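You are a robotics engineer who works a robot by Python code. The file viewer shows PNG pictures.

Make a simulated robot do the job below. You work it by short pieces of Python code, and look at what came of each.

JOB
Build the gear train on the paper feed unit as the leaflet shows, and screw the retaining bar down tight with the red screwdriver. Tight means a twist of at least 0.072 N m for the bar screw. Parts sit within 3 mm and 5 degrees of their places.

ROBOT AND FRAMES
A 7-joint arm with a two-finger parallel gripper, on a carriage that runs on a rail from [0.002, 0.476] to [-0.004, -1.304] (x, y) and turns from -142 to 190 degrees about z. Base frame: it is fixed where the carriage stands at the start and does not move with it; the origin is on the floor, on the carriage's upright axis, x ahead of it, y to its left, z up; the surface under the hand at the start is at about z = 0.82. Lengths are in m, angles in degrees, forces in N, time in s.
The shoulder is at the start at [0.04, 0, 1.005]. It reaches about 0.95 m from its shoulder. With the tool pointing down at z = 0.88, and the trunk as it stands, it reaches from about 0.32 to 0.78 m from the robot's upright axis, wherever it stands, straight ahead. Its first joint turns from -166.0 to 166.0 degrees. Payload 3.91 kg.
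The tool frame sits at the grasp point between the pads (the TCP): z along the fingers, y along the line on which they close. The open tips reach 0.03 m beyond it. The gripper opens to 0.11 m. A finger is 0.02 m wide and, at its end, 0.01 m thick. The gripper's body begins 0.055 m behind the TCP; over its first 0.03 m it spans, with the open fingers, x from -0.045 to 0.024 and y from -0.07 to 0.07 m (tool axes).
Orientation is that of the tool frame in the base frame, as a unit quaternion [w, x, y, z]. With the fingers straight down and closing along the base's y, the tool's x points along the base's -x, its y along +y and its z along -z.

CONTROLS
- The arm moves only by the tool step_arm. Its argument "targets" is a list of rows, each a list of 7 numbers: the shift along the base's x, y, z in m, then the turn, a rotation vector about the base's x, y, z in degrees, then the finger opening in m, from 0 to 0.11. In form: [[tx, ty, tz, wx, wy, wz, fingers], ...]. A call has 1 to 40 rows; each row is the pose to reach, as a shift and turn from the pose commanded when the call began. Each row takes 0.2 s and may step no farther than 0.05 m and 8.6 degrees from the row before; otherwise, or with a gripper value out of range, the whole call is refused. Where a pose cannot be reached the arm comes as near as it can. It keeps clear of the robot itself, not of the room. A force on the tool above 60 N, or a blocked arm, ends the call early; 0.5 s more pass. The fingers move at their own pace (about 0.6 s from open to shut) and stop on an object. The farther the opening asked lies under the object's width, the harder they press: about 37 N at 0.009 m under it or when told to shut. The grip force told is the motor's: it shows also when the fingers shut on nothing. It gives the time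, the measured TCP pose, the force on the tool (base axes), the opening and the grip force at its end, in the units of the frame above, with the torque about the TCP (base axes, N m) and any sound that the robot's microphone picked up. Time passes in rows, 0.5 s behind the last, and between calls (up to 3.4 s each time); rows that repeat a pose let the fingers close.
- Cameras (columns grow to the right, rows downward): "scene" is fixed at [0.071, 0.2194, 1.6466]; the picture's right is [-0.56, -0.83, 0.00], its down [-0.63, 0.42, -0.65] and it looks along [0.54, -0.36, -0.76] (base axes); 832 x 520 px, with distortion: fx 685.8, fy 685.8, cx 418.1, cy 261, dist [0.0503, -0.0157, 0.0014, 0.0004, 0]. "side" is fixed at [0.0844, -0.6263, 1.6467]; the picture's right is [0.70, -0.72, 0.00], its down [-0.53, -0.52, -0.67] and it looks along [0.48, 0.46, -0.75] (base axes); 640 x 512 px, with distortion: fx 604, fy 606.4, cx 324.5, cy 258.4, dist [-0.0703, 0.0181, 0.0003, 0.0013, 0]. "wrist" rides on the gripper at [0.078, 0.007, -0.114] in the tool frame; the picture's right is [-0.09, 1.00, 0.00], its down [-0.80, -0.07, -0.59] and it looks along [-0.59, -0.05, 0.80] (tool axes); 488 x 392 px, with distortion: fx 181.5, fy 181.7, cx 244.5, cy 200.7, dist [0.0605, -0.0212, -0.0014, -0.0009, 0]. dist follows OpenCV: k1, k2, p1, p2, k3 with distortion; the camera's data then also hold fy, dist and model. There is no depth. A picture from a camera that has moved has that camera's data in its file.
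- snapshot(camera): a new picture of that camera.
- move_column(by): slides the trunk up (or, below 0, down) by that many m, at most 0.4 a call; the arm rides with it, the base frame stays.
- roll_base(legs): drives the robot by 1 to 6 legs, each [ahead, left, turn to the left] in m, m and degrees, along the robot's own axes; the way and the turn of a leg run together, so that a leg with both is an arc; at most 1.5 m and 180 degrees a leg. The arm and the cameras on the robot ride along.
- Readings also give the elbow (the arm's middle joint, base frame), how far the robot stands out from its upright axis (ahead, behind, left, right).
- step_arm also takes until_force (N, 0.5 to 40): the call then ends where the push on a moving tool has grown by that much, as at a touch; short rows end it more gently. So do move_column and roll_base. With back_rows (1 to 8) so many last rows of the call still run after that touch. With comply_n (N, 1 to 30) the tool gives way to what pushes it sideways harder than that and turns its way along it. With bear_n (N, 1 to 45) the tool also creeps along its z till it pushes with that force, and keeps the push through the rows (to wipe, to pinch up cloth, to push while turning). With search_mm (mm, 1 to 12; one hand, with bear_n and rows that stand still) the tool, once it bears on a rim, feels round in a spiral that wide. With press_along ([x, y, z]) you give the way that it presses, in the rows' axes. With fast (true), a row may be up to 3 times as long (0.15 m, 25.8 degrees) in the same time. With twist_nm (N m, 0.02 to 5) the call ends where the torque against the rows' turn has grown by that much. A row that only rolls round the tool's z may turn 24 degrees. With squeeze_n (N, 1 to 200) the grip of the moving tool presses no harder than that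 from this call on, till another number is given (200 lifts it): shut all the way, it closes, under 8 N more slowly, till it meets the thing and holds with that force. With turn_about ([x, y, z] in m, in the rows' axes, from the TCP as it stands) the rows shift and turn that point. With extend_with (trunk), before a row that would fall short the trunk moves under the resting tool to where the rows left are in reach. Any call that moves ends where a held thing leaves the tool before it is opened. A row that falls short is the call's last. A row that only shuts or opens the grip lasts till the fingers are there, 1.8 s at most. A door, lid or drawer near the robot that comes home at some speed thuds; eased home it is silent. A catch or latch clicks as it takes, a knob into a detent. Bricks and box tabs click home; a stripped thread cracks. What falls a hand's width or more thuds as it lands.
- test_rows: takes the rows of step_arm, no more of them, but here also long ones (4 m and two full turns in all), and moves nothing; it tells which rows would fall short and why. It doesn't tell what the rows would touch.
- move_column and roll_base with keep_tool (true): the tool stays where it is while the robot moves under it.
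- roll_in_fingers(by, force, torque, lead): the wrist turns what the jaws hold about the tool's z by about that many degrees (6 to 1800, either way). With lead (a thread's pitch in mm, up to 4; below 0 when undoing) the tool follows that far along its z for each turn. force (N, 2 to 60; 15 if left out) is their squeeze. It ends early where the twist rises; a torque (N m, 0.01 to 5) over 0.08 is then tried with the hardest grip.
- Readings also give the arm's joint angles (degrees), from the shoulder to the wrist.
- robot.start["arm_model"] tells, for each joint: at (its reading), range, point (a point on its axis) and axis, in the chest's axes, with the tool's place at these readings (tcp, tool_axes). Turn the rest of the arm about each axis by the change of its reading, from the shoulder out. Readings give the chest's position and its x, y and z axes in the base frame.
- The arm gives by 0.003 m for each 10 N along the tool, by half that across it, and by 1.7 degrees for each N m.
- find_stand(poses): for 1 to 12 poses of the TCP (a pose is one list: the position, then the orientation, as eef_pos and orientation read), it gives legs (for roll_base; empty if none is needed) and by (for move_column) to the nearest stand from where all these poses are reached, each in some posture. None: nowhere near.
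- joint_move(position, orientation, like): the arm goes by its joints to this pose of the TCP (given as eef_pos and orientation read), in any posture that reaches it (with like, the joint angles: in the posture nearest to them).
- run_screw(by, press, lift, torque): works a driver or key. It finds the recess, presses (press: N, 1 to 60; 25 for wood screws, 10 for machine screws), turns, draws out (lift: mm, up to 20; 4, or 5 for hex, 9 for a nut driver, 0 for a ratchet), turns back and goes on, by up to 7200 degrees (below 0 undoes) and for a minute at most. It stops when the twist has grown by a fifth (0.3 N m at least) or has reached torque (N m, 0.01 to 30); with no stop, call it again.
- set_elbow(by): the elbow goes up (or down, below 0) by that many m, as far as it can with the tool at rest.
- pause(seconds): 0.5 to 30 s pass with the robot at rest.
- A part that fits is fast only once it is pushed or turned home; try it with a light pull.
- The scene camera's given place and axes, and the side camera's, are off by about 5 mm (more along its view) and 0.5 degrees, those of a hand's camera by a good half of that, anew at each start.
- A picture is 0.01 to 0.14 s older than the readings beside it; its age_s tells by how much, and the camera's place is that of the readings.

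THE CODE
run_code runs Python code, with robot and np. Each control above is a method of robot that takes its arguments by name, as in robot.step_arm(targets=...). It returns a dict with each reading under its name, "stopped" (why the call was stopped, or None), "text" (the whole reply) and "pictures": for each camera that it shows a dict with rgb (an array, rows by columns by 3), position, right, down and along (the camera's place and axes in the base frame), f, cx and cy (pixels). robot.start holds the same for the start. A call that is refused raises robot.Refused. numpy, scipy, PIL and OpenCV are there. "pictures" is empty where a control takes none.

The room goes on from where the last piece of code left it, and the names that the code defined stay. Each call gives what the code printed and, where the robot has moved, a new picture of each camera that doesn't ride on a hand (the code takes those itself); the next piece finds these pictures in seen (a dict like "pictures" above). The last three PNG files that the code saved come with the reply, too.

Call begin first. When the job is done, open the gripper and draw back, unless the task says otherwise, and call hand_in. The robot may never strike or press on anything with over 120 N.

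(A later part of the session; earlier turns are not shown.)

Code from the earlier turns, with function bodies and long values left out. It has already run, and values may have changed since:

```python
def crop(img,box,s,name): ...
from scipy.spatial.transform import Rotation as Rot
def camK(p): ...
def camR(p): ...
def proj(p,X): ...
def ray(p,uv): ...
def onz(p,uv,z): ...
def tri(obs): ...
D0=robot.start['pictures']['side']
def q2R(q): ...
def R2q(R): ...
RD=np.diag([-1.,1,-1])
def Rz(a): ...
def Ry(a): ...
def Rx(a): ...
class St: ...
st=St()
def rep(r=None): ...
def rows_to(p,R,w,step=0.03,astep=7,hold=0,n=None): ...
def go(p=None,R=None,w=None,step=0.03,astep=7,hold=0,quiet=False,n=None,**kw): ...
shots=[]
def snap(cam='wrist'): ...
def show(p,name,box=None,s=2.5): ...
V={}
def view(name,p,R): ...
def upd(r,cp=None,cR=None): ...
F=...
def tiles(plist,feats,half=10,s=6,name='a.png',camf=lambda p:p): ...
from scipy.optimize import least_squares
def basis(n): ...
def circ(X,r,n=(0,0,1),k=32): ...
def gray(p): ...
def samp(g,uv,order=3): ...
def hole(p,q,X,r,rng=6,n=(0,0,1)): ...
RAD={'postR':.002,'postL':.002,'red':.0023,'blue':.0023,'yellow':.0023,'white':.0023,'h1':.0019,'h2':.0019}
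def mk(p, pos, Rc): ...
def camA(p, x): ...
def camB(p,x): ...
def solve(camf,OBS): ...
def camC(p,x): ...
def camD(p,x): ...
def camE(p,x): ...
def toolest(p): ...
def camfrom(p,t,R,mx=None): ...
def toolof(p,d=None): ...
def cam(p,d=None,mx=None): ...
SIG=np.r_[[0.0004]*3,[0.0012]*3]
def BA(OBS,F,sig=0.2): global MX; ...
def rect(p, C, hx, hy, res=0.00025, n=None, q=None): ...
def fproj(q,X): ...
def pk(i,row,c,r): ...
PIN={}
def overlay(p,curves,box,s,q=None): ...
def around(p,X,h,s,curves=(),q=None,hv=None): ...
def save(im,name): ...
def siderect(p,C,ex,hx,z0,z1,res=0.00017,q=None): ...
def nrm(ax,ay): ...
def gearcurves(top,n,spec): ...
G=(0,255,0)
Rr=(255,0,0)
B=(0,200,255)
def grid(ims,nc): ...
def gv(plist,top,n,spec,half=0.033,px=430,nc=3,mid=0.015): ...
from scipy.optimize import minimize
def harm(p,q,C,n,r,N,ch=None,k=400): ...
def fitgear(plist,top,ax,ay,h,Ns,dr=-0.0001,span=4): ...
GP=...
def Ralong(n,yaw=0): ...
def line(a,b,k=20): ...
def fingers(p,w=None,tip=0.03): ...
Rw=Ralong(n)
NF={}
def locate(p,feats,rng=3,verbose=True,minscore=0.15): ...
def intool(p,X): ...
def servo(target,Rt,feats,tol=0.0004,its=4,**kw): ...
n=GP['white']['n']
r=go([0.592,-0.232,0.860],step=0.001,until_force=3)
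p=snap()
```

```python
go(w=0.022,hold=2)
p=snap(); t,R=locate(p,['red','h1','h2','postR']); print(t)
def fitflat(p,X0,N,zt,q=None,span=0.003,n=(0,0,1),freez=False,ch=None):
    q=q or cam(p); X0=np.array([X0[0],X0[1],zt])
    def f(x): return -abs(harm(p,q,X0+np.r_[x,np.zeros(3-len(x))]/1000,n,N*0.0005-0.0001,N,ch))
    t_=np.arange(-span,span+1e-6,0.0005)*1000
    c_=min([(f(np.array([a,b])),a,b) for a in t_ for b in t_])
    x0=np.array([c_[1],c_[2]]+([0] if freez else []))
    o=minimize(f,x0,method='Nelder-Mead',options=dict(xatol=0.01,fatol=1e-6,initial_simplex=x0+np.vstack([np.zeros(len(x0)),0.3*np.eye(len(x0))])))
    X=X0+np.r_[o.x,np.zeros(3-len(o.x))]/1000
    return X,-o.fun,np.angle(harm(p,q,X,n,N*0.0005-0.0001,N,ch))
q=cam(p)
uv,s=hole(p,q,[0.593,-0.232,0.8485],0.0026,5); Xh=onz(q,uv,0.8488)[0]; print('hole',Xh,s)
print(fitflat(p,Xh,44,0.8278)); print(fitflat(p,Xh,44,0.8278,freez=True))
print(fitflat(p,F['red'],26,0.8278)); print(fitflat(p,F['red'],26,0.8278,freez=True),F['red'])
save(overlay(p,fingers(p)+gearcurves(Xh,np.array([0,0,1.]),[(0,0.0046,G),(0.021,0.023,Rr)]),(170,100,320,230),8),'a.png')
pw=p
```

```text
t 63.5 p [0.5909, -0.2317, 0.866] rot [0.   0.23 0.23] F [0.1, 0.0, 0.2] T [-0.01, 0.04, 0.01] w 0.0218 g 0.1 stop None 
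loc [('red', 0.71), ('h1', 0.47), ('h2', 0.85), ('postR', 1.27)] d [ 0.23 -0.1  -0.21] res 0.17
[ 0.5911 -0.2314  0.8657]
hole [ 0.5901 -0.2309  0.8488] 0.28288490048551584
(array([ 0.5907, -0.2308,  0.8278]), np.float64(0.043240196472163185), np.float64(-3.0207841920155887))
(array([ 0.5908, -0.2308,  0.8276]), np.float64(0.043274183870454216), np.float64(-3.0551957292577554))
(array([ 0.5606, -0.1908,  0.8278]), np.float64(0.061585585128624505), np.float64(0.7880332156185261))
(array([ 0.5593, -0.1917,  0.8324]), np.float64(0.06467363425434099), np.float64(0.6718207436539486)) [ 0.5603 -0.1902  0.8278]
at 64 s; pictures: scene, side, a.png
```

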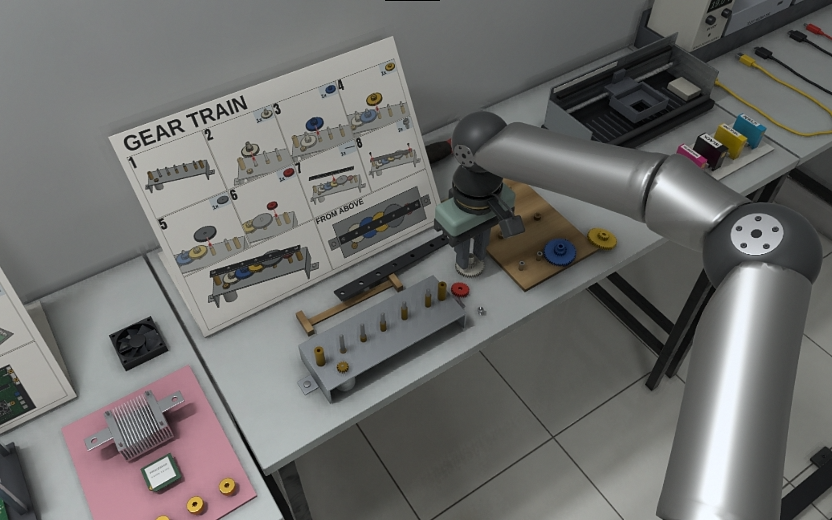

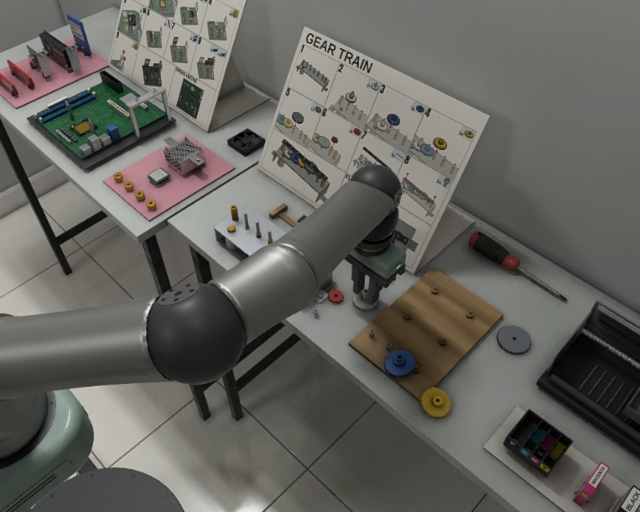

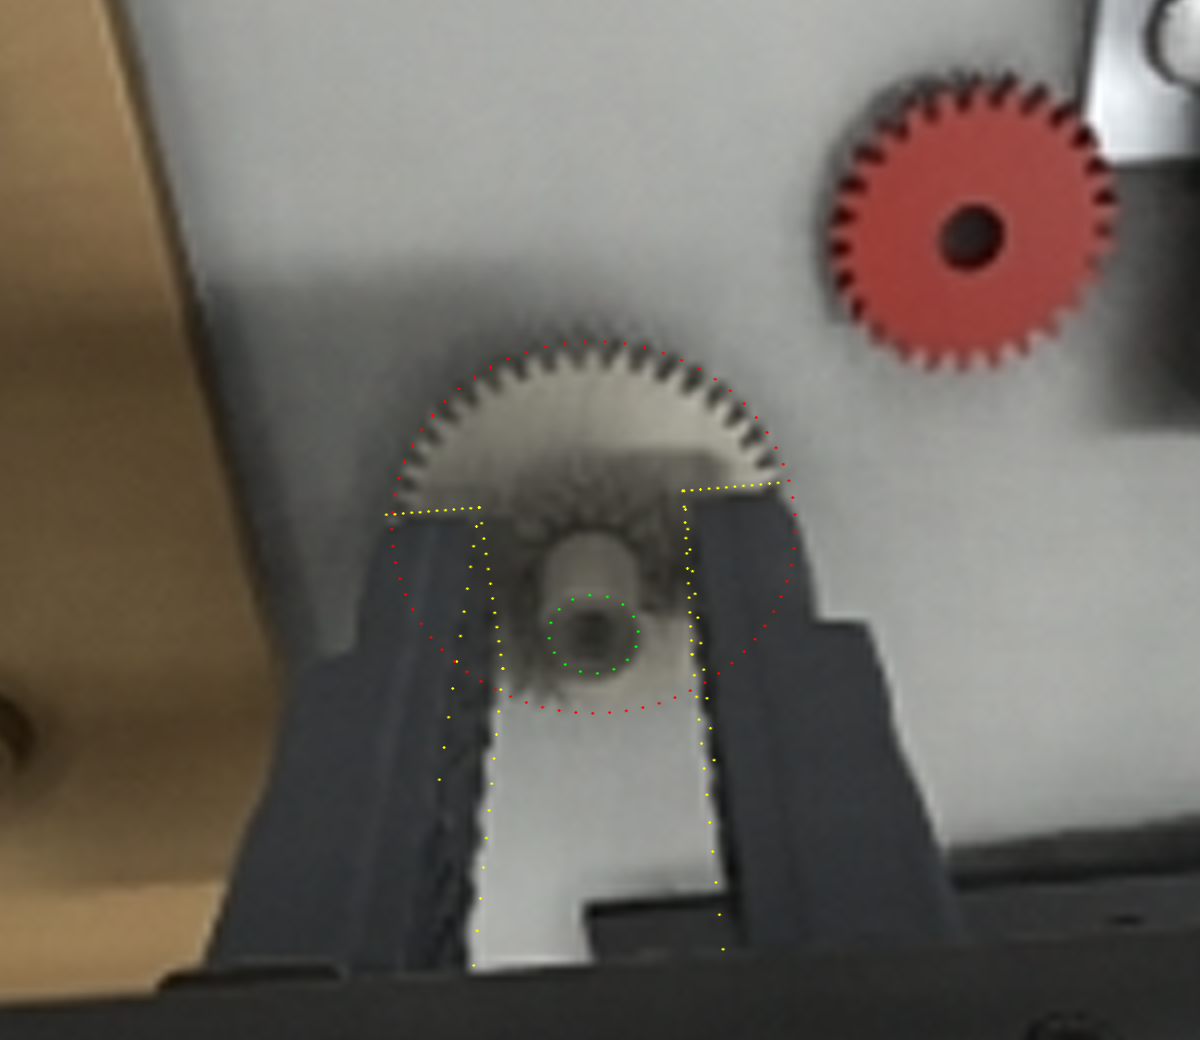

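```python
go(w=0.0,hold=2,squeeze_n=15)
p=snap(); t,R=locate(p,['red','h1','h2','postR']); print(t)
X,a_,ph=fitflat(p,Xh,44,0.8278); print(X,a_,ph)
HG=dict(c=intool(p,X),n=R.T@np.array([0,0,1.]),N=44); print(HG)
go(st.cp+[0,0,0.03]); go([0.58,-0.2,0.96],quiet=True); go([0.545,0.0194,0.96],RD)
p=snap(); t,R=locate(p,['postL','postR']); print(t)
Xp=t+R@HG['c']; X,a_,ph=fitflat(p,Xp,44,Xp[2],n=R@HG['n']); print('inhand',intool(p,X)*1000,HG['c']*1000,a_,ph)
pW=p
save(overlay(p,[],(140,60,360,230),5.5),'a.png')
# motor pinion
X0,e=tri([(cam(shots[11]),(325/2.8,538/2.8)),(cam(shots[12]),(621/2.8,495/2.8)),(cam(V['s1']),(60+851/3.3,381/3.3))]); print(X0,e,np.linalg.norm((X0-PIN[1])[:2]))
save(grid([rect(s_,[X0[0],X0[1],0.864],0.011,0.011,0.00007) for s_ in (shots[7],shots[9],shots[11],shots[12],shots[19],V['s1'],V['v15'],p)],4),'b.png')
```

```text
t 64.9 p [0.5909, -0.2317, 0.866] rot [0.   0.23 0.23] F [0.2, 0.3, 0.2] T [0.04, 0.0, 0.0] w 0.0091 g 19.3 stop None 
loc [('red', 0.72), ('h1', 0.47), ('h2', 0.84), ('postR', 1.24)] d [ 0.19 -0.1  -0.18] res 0.14
[ 0.5911 -0.2314  0.8658]
[ 0.5907 -0.2314  0.8278] 0.055949042615082184 -1.8669862148933698
{'c': array([ 0.0003, -0.    ,  0.038 ]), 'n': array([ 0.0034,  0.0002, -1.    ]), 'N': 44}
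t 65.5 p [0.5894, -0.2355, 0.8967] rot [0.   0.23 0.23] F [0.8, 0.1, -0.3] T [-0.02, 0.0, 0.0] w 0.0091 g 18.9 stop None 
t 68.6 p [0.5466, 0.0219, 0.9607] rot [0.   0.23 0.11] F [-0.6, 0.2, -0.7] T [0.02, 0.02, -0.01] w 0.0091 g 19.2 stop None 
loc [('postL', 0.99), ('postR', 0.47)] d [-0.34  0.17 -0.75] res 0.06
[0.5457 0.0217 0.9592]
inhand [ 0.6654  0.0479 37.9573] [ 0.3461 -0.0154 37.956 ] 0.02917049636397426 -1.4015681728228686
[0.5205 0.0336 0.8644] [array([-1. ,  0.4]), array([-0.2, -0.1]), array([-1.2, -0.6])] 0.028390205439018813
at 69 s; pictures: scene, side, a.png, b.png
```

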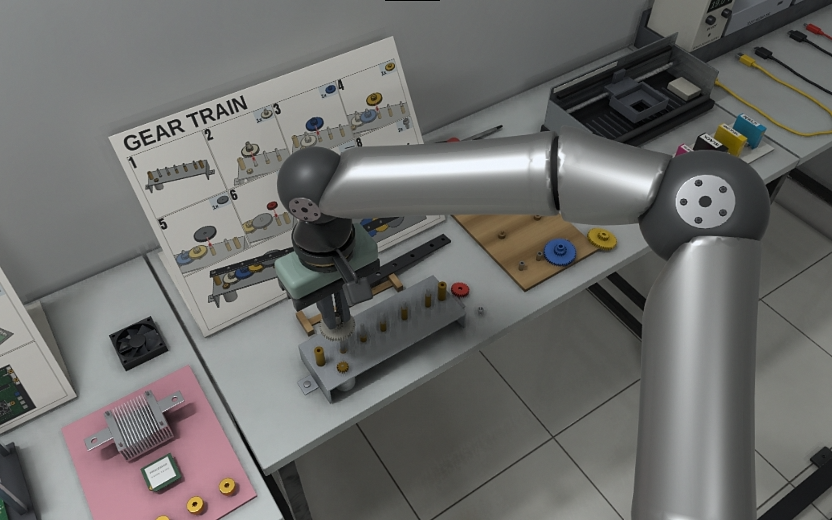

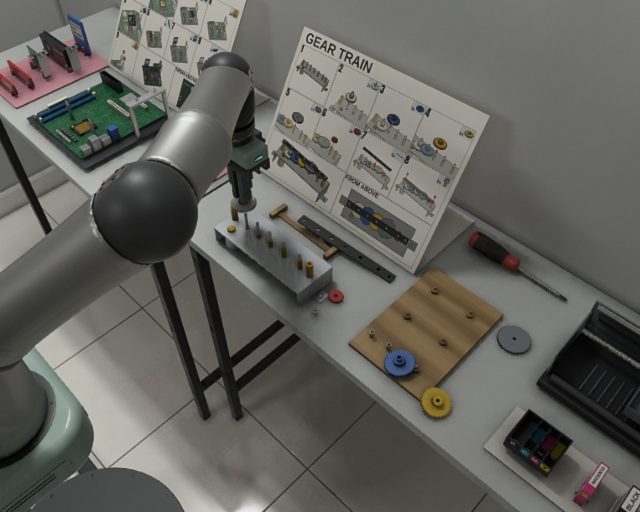

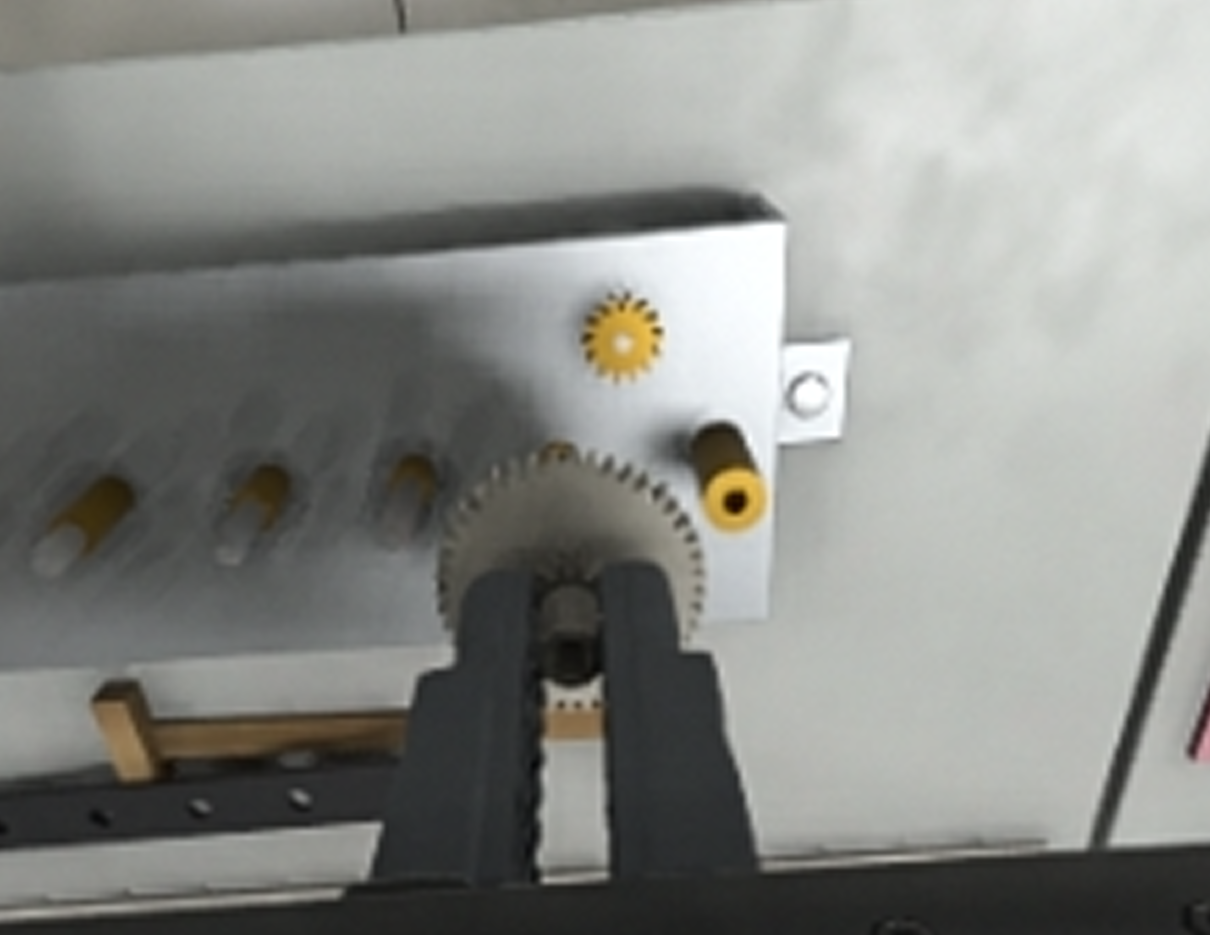

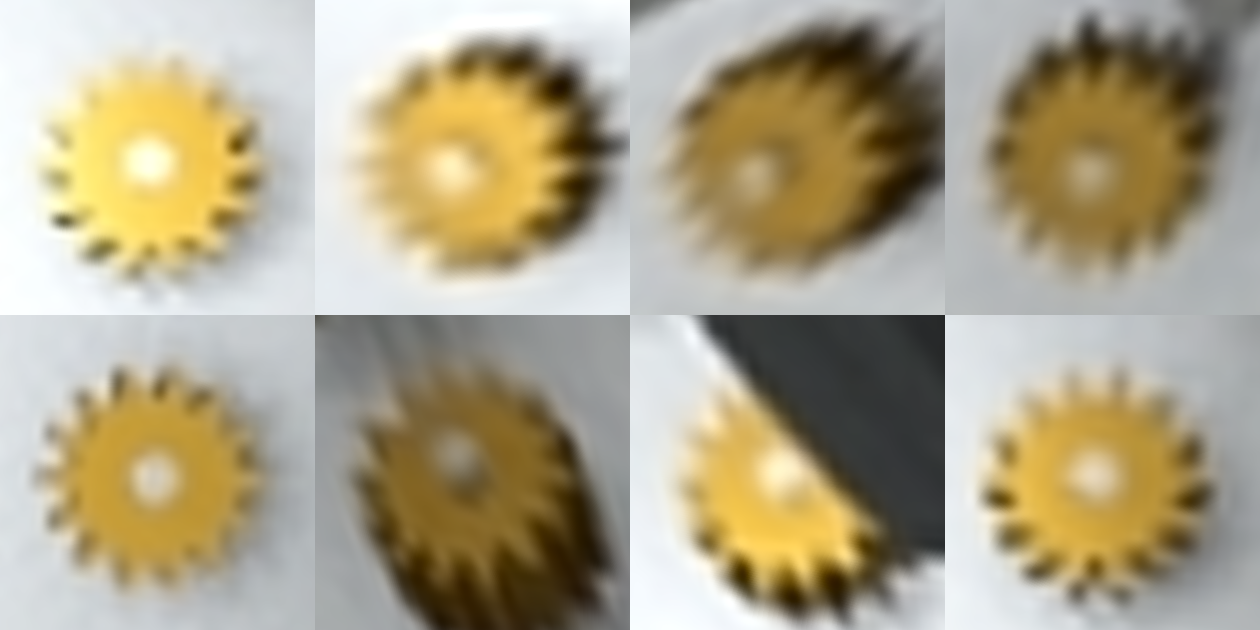

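```python
def approach(c,target,zs,feats,gain=0.8,Rt=None,rng=3):
    # c: point in tool frame ; target xy ; zs: heights of that point
    for z in list(zs)+[None]:
        p=snap(); t,R=locate(p,feats,verbose=False,rng=rng); X=t+R@c
        e=np.array([target[0],target[1],X[2] if z is None else z])-X
        er=np.zeros(3) if Rt is None else Rot.from_matrix(Rt@R.T).as_rotvec()
        print(' at z %.4f'%X[2],'err',np.round(e[:2]*1000,2),'rot err',np.round(np.degrees(er),2),'F',st.last['force'])
        if z is None: return p
        e[:2]*=gain
        go(st.cp+e,Rot.from_rotvec(er*0.5).as_matrix()@st.cR,quiet=True,n=2)
cb=np.array([0.0005,0,0.044])
Rt=Rz(-0.8)@Ry(0.1)@RD
go([0.5455,0.0194,0.953],Rt)
p=approach(cb,PIN[1],[0.905,0.901,0.898,0.896,0.8945],['postL','postR'],Rt=Rt)
```

```text
t 69.0 p [0.5474, 0.0211, 0.9545] rot [ 0.    0.34 -0.8 ] F [0.1, 0.0, 0.8] T [0.01, 0.01, 0.03] w 0.0091 g 18.9 stop None 
 at z 0.9095 err [-1.07 -1.41] rot err [ 0.01 -0.21  0.05] F [0.1, 0.0, 0.8]
 at z 0.9050 err [ 0.18 -0.88] rot err [-0.02 -0.13  0.07] F [0.7, 0.0, 0.0]
 at z 0.9009 err [0.19 1.  ] rot err [-0.06 -0.12  0.04] F [0.3, -0.7, 0.2]
 at z 0.8980 err [0.33 0.9 ] rot err [0.34 0.31 0.09] F [-0.2, 0.5, 0.1]
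 at z 0.8968 err [0.1  1.09] rot err [ 0.   -0.03  0.05] F [0.0, -0.7, 0.8]
 at z 0.8945 err [-0.36 -0.38] rot err [ 0.05 -0.14  0.09] F [-2.5, -2.3, 2.0]
at 72 s; pictures: scene, side
```

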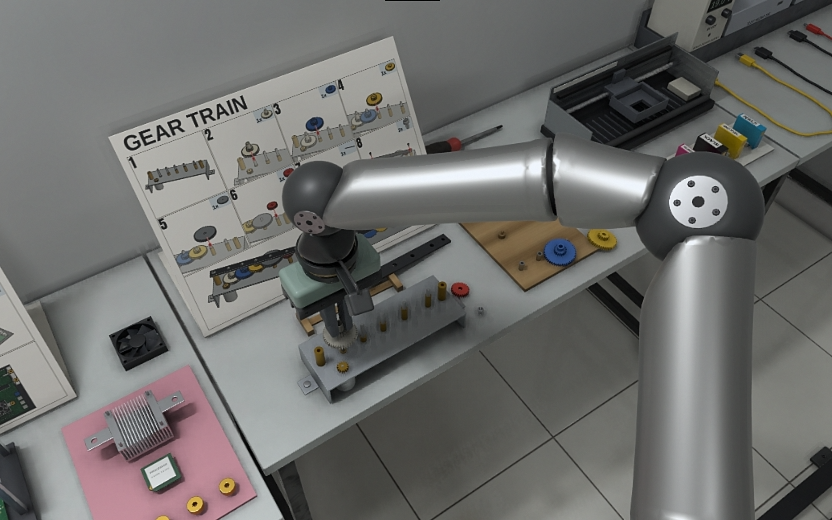

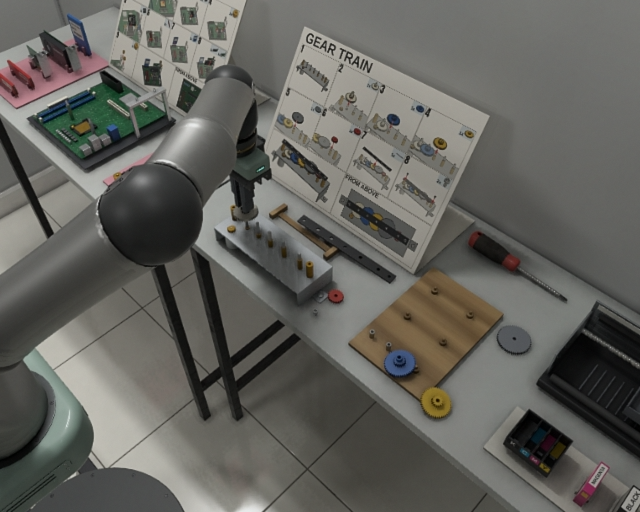

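```python
def fmean(t=0.6):
    r=robot.pause(seconds=t); st.last=r; st.p=np.array(r['eef_pos']); st.R=q2R(r['orientation']); return np.array(r['force'])
def slide(dz,steps,fmax=4.0,k=0.00012,axis=(0,0,-1.),zmin=None):
    axis=np.array(axis)
    for i in range(steps):
        f=fmean(); fl=f-axis*(f@axis)
        print('  z %.4f'%st.p[2],'cz %.4f'%st.cp[2],'F',f,'T',st.last['wrist_torque'])
        if -f@axis>fmax: return False
        if zmin is not None and st.cp[2]-dz<zmin-1e-6: return True
        go(st.cp+axis*dz+np.clip(fl*k,-0.0006,0.0006)*(np.linalg.norm(fl)>0.7),quiet=True,n=2)
    f=fmean(); print('  z %.4f'%st.p[2],'cz %.4f'%st.cp[2],'F',f); return True
slide(0.001,6)
p=snap(); t,R=locate(p,['postL','postR']); print(t+R@cb)
save(overlay(p,[],(140,60,360,230),5.5),'a.png')
```

```text
z 0.9398 cz 0.9372 F [-2.3 -1.   0.9] T [-0.07, 0.11, 0.02]
  z 0.9379 cz 0.9362 F [-0.4 -1.4  0.9] T [-0.05, 0.06, 0.0]
  z 0.9358 cz 0.9352 F [-0.1  0.   0.5] T [0.01, 0.02, 0.01]
  z 0.9358 cz 0.9342 F [-0.8 -0.2  0. ] T [-0.05, -0.01, 0.03]
  z 0.9335 cz 0.9332 F [ 0.1  0.5 -0.3] T [0.0, -0.02, -0.01]
  z 0.9336 cz 0.9322 F [0.5 0.1 0. ] T [-0.02, -0.06, 0.04]
  z 0.9329 cz 0.9312 F [-1.2  0.7 -0.3]
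loc [('postL', 1.05), ('postR', 0.5)] d [-0.37  0.29 -0.22] res 0.03
[0.5448 0.0193 0.8881]
at 80 s; pictures: scene, side, a.png
```

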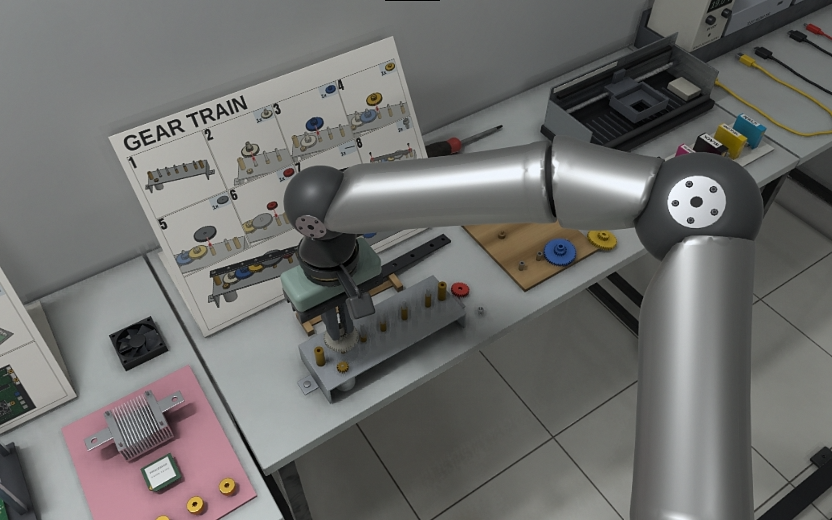

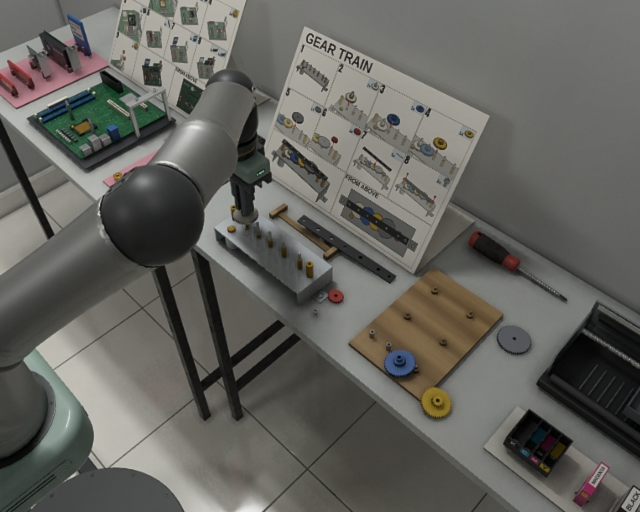

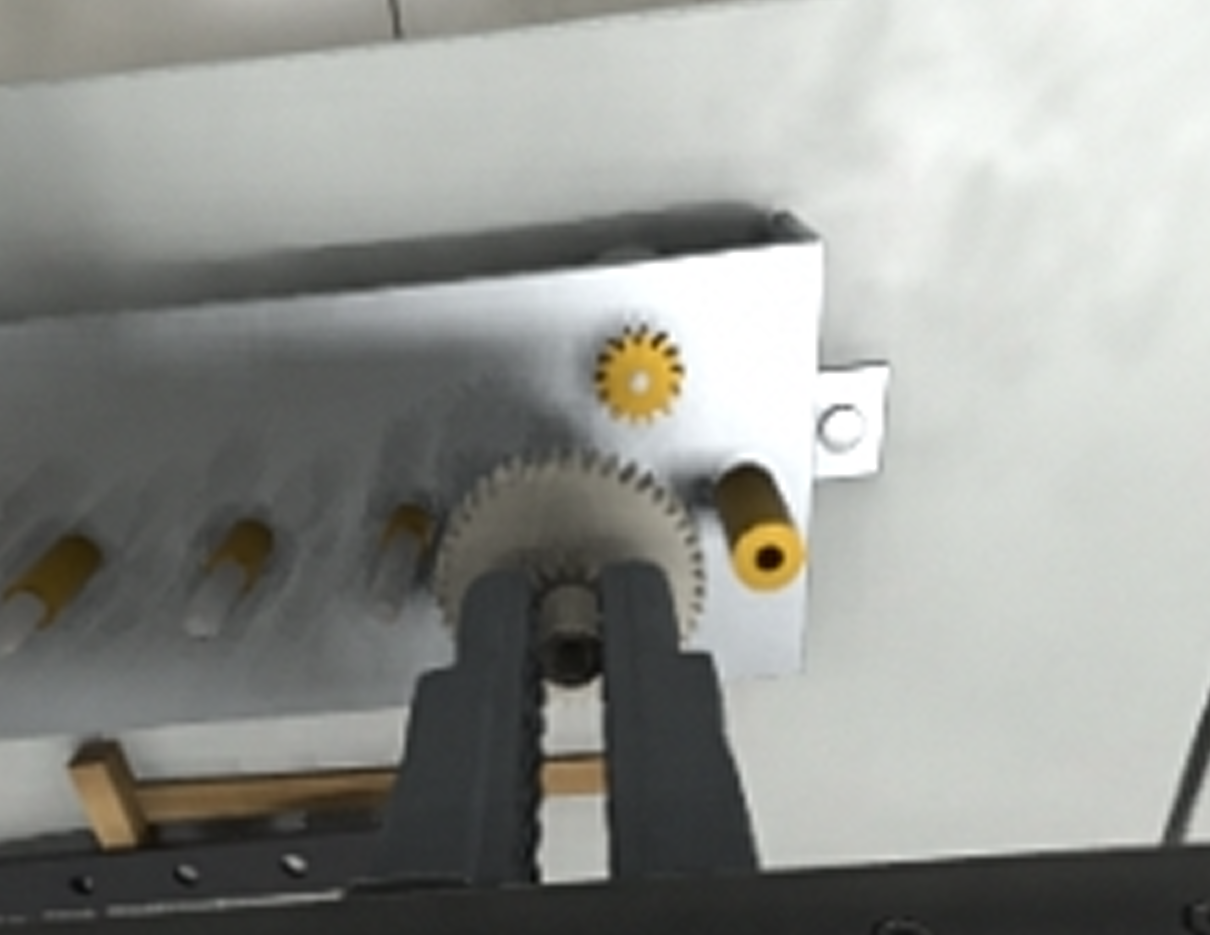

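```python
ok=slide(0.002,10)
if ok: ok=slide(0.001,12,fmax=3)
p=snap(); t,R=locate(p,['postL','postR']); print(t+R@cb)
save(overlay(p,[],(140,60,360,230),5.5),'a.png')
```

```text
z 0.9329 cz 0.9312 F [-0.4  0.8  0. ] T [0.02, 0.05, 0.02]
  z 0.9311 cz 0.9292 F [-0.5 -0.1  0.8] T [-0.02, 0.04, -0.04]
  z 0.9274 cz 0.9272 F [ 0.   0.1 -0.3] T [0.02, -0.03, 0.01]
  z 0.9262 cz 0.9252 F [-2.6 -1.5 -0.4] T [-0.04, 0.08, 0.0]
  z 0.9262 cz 0.9232 F [-2.5 -0.9 -0.7] T [-0.07, 0.07, -0.04]
  z 0.9253 cz 0.9212 F [-1.  -0.2 -0.2] T [0.0, 0.01, -0.01]
  z 0.9194 cz 0.9192 F [ 0.   0.  -0.2] T [-0.01, 0.0, -0.02]
  z 0.9176 cz 0.9172 F [1.4 1.4 0.2] T [0.06, -0.03, 0.0]
  z 0.9152 cz 0.9152 F [ 0.7  0.3 -0.7] T [0.03, -0.02, 0.0]
  z 0.9143 cz 0.9132 F [0.1 0.3 0.4] T [-0.01, -0.02, -0.02]
  z 0.9135 cz 0.9112 F [ 0.   0.2 -0.3]
  z 0.9136 cz 0.9112 F [-0.1 -0.8 -0.9] T [-0.02, 0.0, 0.04]
  z 0.9122 cz 0.9102 F [-0.2 -0.7 -0.6] T [0.0, 0.01, -0.01]
  z 0.9108 cz 0.9092 F [-2.2  0.5  0.3] T [-0.02, 0.04, 0.01]
  z 0.9094 cz 0.9082 F [0.6 0.5 0.4] T [0.02, 0.03, 0.02]
  z 0.9091 cz 0.9072 F [-2.4 -3.   0.8] T [-0.02, 0.06, 0.0]
  z 0.9069 cz 0.9062 F [-0.9 -1.8  1. ] T [-0.05, 0.04, -0.01]
  z 0.9054 cz 0.9052 F [-0.9  0.1  0.4] T [0.04, -0.01, 0.0]
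  z 0.9043 cz 0.9042 F [ 1.4 -0.6 -0.3] T [-0.02, 0.02, -0.03]
  z 0.9030 cz 0.9032 F [-0.3 -0.6  2.6] T [0.01, 0.0, 0.02]
  z 0.9030 cz 0.9022 F [-0.3  1.   2.6] T [0.03, -0.02, 0.01]
  z 0.9030 cz 0.9012 F [-0.2  0.3  4.7] T [0.01, 0.01, 0.0]
loc [('postL', 0.93), ('postR', 0.49)] d [-0.12  0.2   0.36] res 0.04
[0.5443 0.0194 0.8599]
at 105 s; pictures: scene, side, a.png
```

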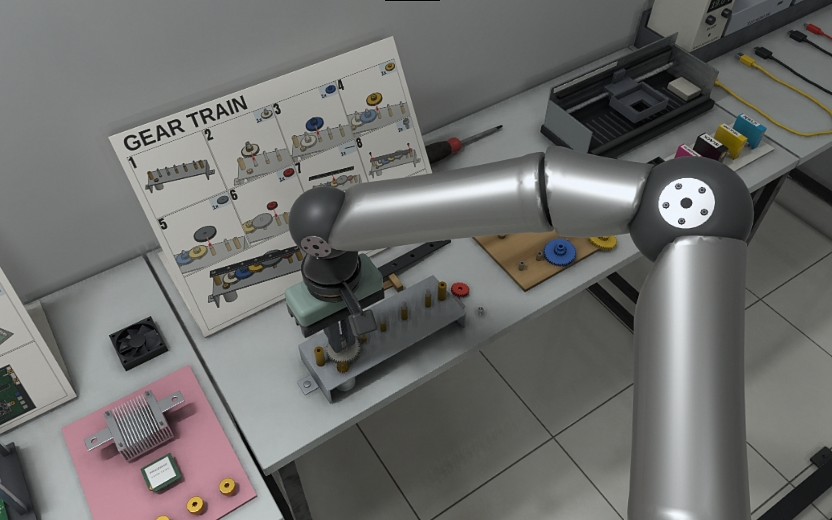

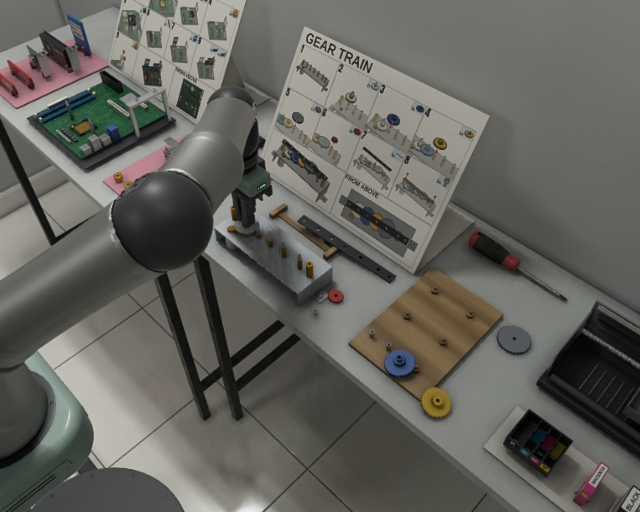

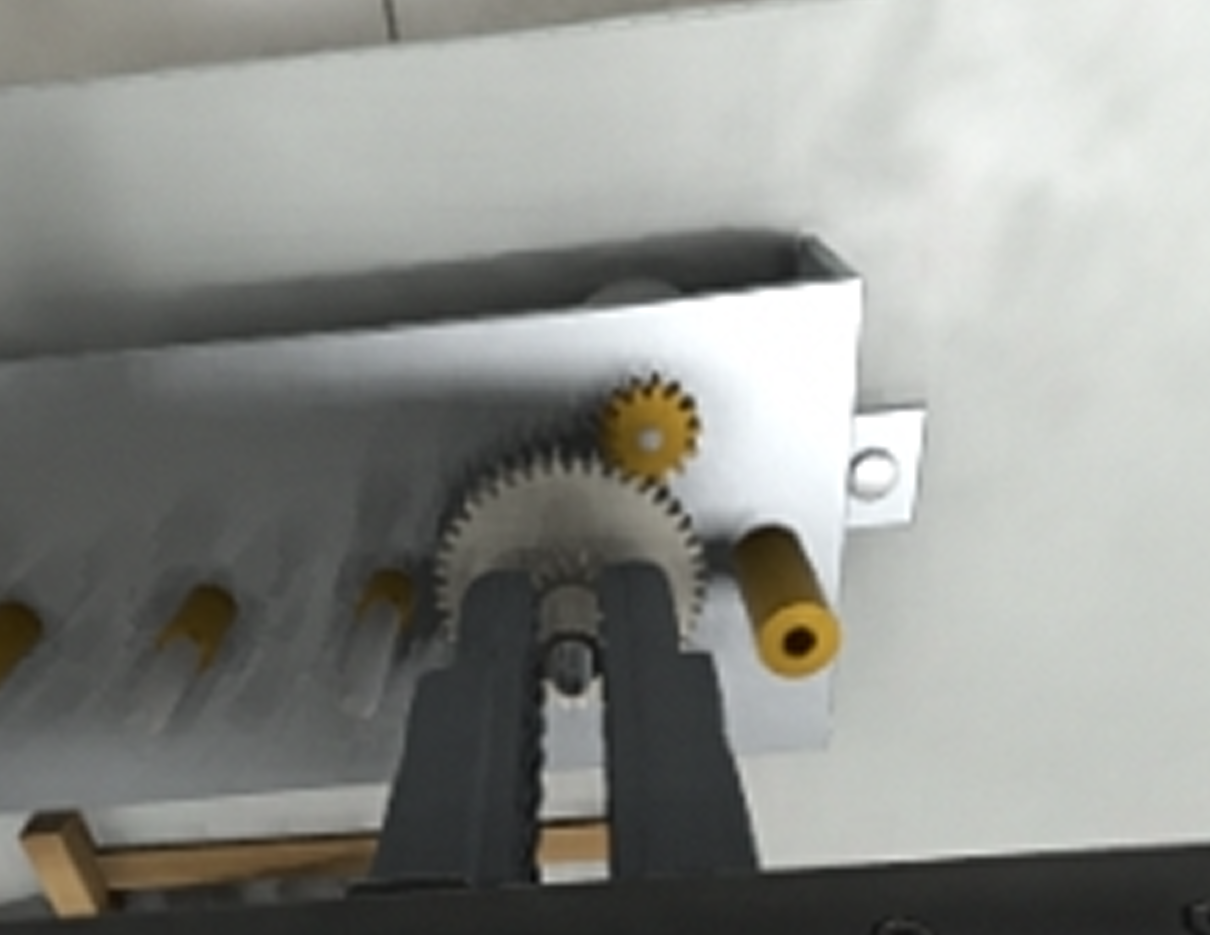

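```python
go(st.cp+[0,0,0.0012],quiet=True)
go(w=0.02,hold=2)
go(st.cp+[0,0,0.05]); go(w=0.06,quiet=True)
pl=[]
for P_,R_ in [([0.57,0.0,0.94],RD),([0.515,0.01,0.925],Ry(-45)@RD),([0.56,0.03,0.95],Rz(90)@RD)]:
    go(P_,R_,w=0.11); p=snap(); locate(p,['postL','postR']); pl.append(p)
o=[(cam(p),hole(p,cam(p),[0.5451,0.0194,0.886],0.0026,3)[0]) for p in pl]
z=np.array([0,0,1.])
for p in pl: print(fitflat(p,PIN[1],44,0.865,span=0.002))
save(gv(pl,np.r_[PIN[1][:2],0.886],z,[(0,0.0046,G),(0.021,0.023,Rr),(0.014,0.009,B)],half=0.04,px=440),'a.png')
save(siderect(pl[1],[0.545,0.01],[0,-1,0],0.06,0.84,0.9,0.0001),'b.png')
```

```text
t 107.1 p [0.5447, 0.0187, 0.9031] rot [ 0.11  0.11 -0.92] F [0.3, -0.4, -0.3] T [-0.02, 0.0, -0.01] w 0.02 g 0.1 stop None 
t 108.1 p [0.545, 0.0196, 0.9552] rot [ 0.11  0.11 -0.92] F [0.4, -0.3, -0.1] T [-0.01, 0.02, -0.01] w 0.02 g 0.1 stop None 
t 109.6 p [0.5709, 0.0, 0.9417] rot [0.11 0.11 0.  ] F [1.1, -1.0, 0.4] T [0.01, -0.03, 0.03] w 0.1094 g 0.1 stop None 
loc [('postL', 1.04), ('postR', 0.54)] d [0.55 0.54 0.13] res 0.07
t 111.5 p [0.5156, 0.0105, 0.925] rot [  0.   -45.18  -0.12] F [-0.1, -0.5, -0.1] T [0.02, 0.01, -0.04] w 0.1094 g 0.1 stop None 
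loc [('postL', 0.49), ('postR', 0.27)] d [0.15 0.19 0.12] res 0.05
t 114.8 p [0.5603, 0.0295, 0.9503] rot [ 0.25 -0.13 90.  ] F [1.0, -0.5, -0.5] T [-0.03, 0.01, 0.0] w 0.1094 g 0.1 stop None 
loc [('postL', 0.9)] d [-0.34  0.15  0.1 ] res 0.04
(array([0.5448, 0.0194, 0.865 ]), np.float64(0.0854174468212308), np.float64(0.4457366134436045))
(array([0.5437, 0.0194, 0.865 ]), np.float64(0.052677101660997545), np.float64(0.2771330497930386))
(array([0.5449, 0.0194, 0.865 ]), np.float64(0.05801234471863387), np.float64(0.20932245959830897))
at 115 s; pictures: scene, side, a.png, b.png
```

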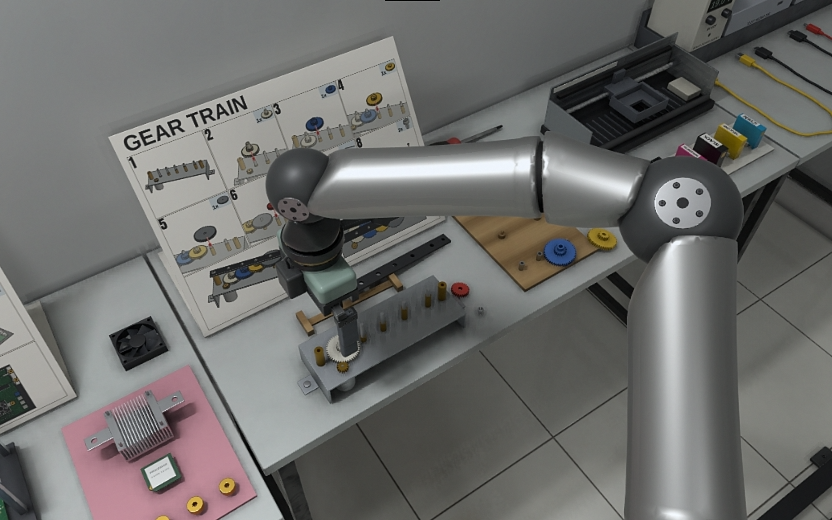

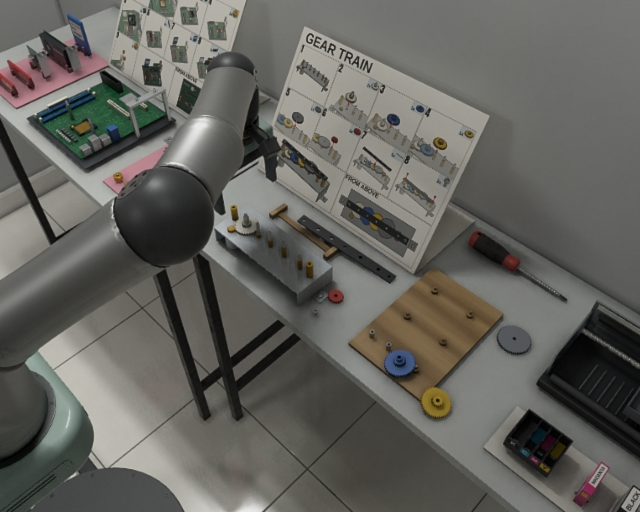

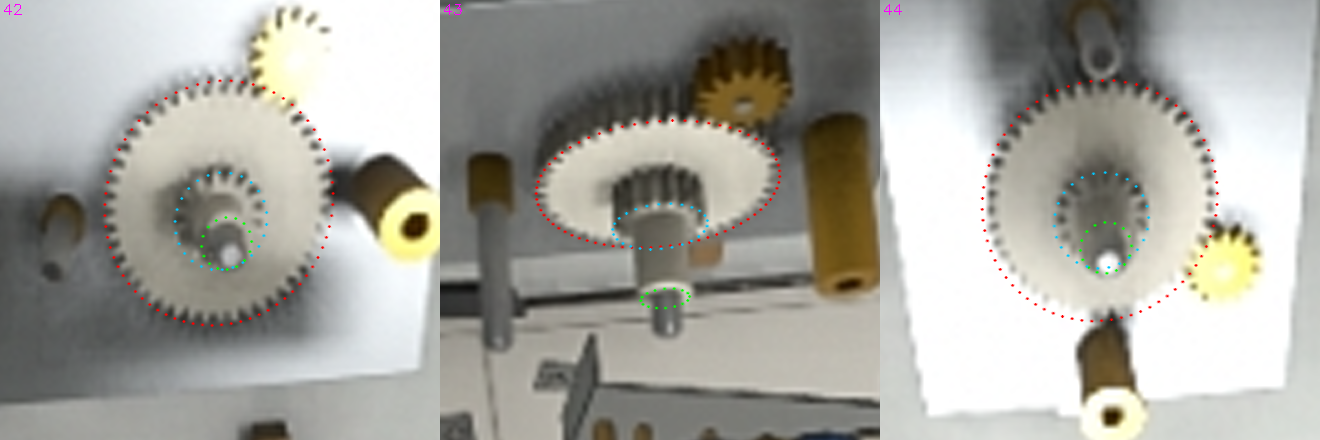

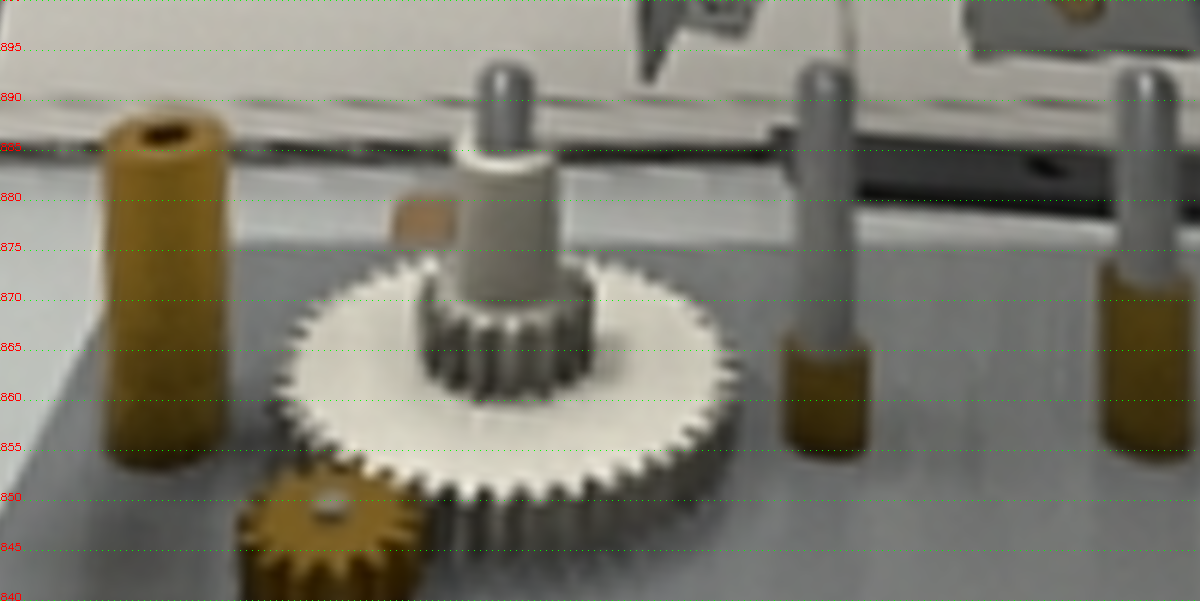

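```python
go([0.54,-0.15,0.98],Rz(45)@RD,quiet=True)
n=GP['blue']['n']; Rb=Ralong(n)
go(F['blue']+n*0.085,Rb,w=0.036)
go(F['blue']+n*0.05,Rb)
p=servo(F['blue']+n*0.04,Rb,['blue','h1','h2','yellow'],its=3)
go(st.cp-n*0.021,step=0.01,until_force=4)
p=snap(); locate(p,['blue','h1','h2','yellow']); print(intool(p,F['blue'])*1000)
save(overlay(p,fingers(p)+gearcurves(F['blue'],n,[(0,0.005,G),(0.014,0.025,Rr)]),(170,100,320,230),8),'a.png')
```

```text
t 118.8 p [0.5218, -0.3429, 0.9373] rot [-9.41 -3.44  0.  ] F [0.4, 0.3, 0.3] T [0.0, 0.0, 0.03] w 0.0694 g 0.1 stop None 
t 119.8 p [0.5245, -0.35, 0.9022] rot [-9.18 -3.67 -0.11] F [0.1, 0.5, 0.8] T [0.0, 0.0, 0.01] w 0.049 g 0.0 stop None 
loc [('blue', 0.59), ('h1', 0.63), ('yellow', 0.67)] d [-0.05 -0.2  -0.07] res 0.03
 err mm [  0.47   0.32 -10.67] deg [0.14 0.06 0.05]
loc [('blue', 0.6), ('h1', 0.56), ('yellow', 0.67)] d [-0.2  -0.24 -0.13] res 0.13
 err mm [0.29 0.54 0.11] deg [0.11 0.11 0.04]
loc [('blue', 0.51), ('h1', 0.57), ('yellow', 0.67)] d [ 0.15  0.26 -0.5 ] res 0.11
 err mm [-0.62 -1.3   0.86] deg [0.13 0.07 0.06]
t 123.0 p [0.5261, -0.3498, 0.8755] rot [-9.07 -3.56 -0.11] F [-0.6, -0.7, 1.2] T [-0.01, 0.01, 0.01] w 0.0357 g 0.1 stop stopped in row 3: the force on the tool changed by as much as was asked; the commanded pose now lies on the row's line, as far along as the tool got 
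loc [('blue', 0.49), ('h1', 0.57)] d [ 0.01  0.33 -0.5 ] res 0.1
[ 1.306  -2.5773 24.1671]
at 123 s; pictures: scene, side, a.png
```

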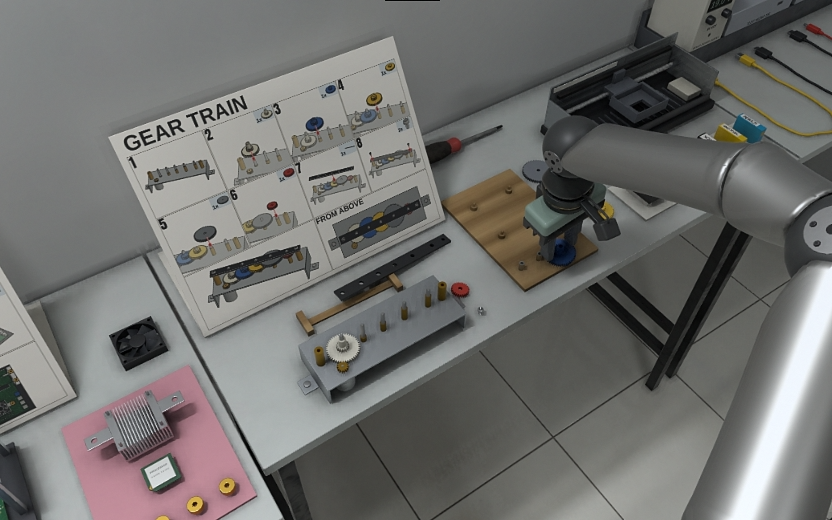

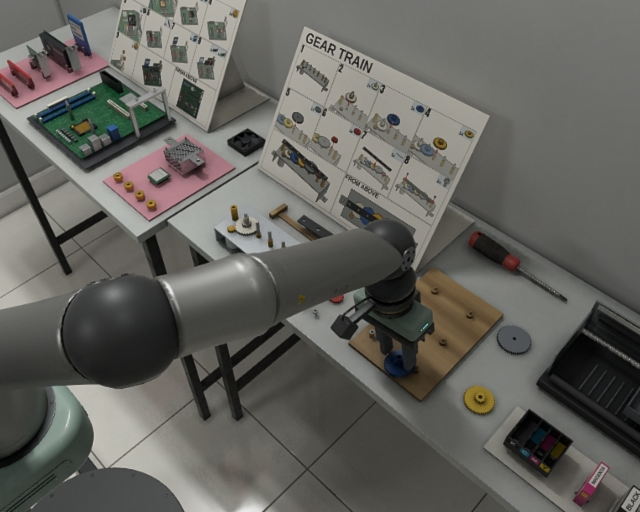

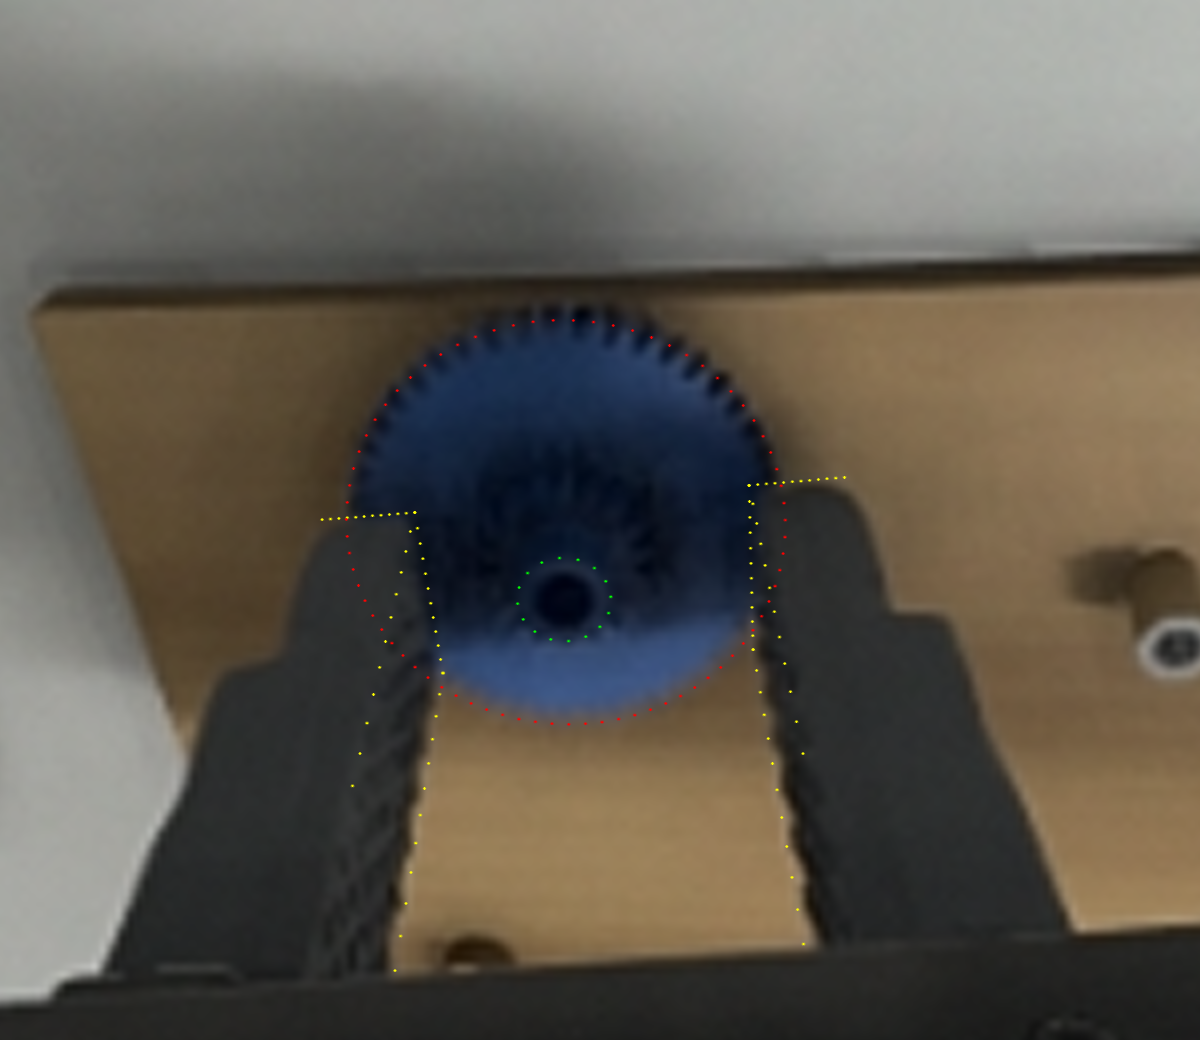

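```python
print(st.last['text'][:600])
go(st.cp+n*0.03)
go([0.56,-0.40,0.93],RD,w=0.11)
p=snap(); locate(p,['h1','h2','blue','red']); pY=p
show(p,'a.png',(60,0,460,260),3.3)
d1=snap('side')
crop(np.hstack([D0['rgb'][250:450,330:560],d1['rgb'][250:450,330:560]]),(0,0,460,200),3,'b.png')
```

```text
time: 123.0
eef_pos: [0.5261, -0.3498, 0.8755]
orientation: [0.031, 0.001, 0.996, -0.079]
force: [-0.6, -0.7, 1.2]
wrist_torque: [-0.01, 0.01, 0.01]
width: 0.0357
grip_force: 0.1
joint angles: [69.9, 53.9, 57.5, 90.6, -59.8, 60.7, 5.0]
elbow: [0.1794, -0.2877, 1.2134]
joints allow a turn about the tool's z of: [250.0, -180.0]
trunk travel left (down, up): [-0.452, 0.138]
robot x, y, heading: [-0.0004, -0.0017, 0.1]
stands out: [0.568, 0.209, 0.687, 1.514]
chest position: [-0.0004, 0.0007, 1.0073]
chest axes: [[1.0, 0.0, 0.0001], [0.0, 1.0, 0.0], [-0.0001, 0.0, 1.0]]
stopped in row 3: the force
t 123.7 p [0.5256, -0.3459, 0.905] rot [-9.07 -3.56 -0.11] F [1.3, -0.3, 0.2] T [-0.03, 0.01, 0.02] w 0.0358 g 0.0 stop None 
t 124.8 p [0.5616, -0.3984, 0.9304] rot [ 0.11  0.   -0.11] F [-0.7, -1.7, 0.1] T [0.0, -0.01, -0.03] w 0.1099 g 0.0 stop None 
loc [('h1', 1.14), ('h2', 1.46), ('blue', 1.12), ('red', 0.88)] d [-0.21 -0.75  0.02] res 0.09
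at 125 s; pictures: scene, side, a.png, b.png
```

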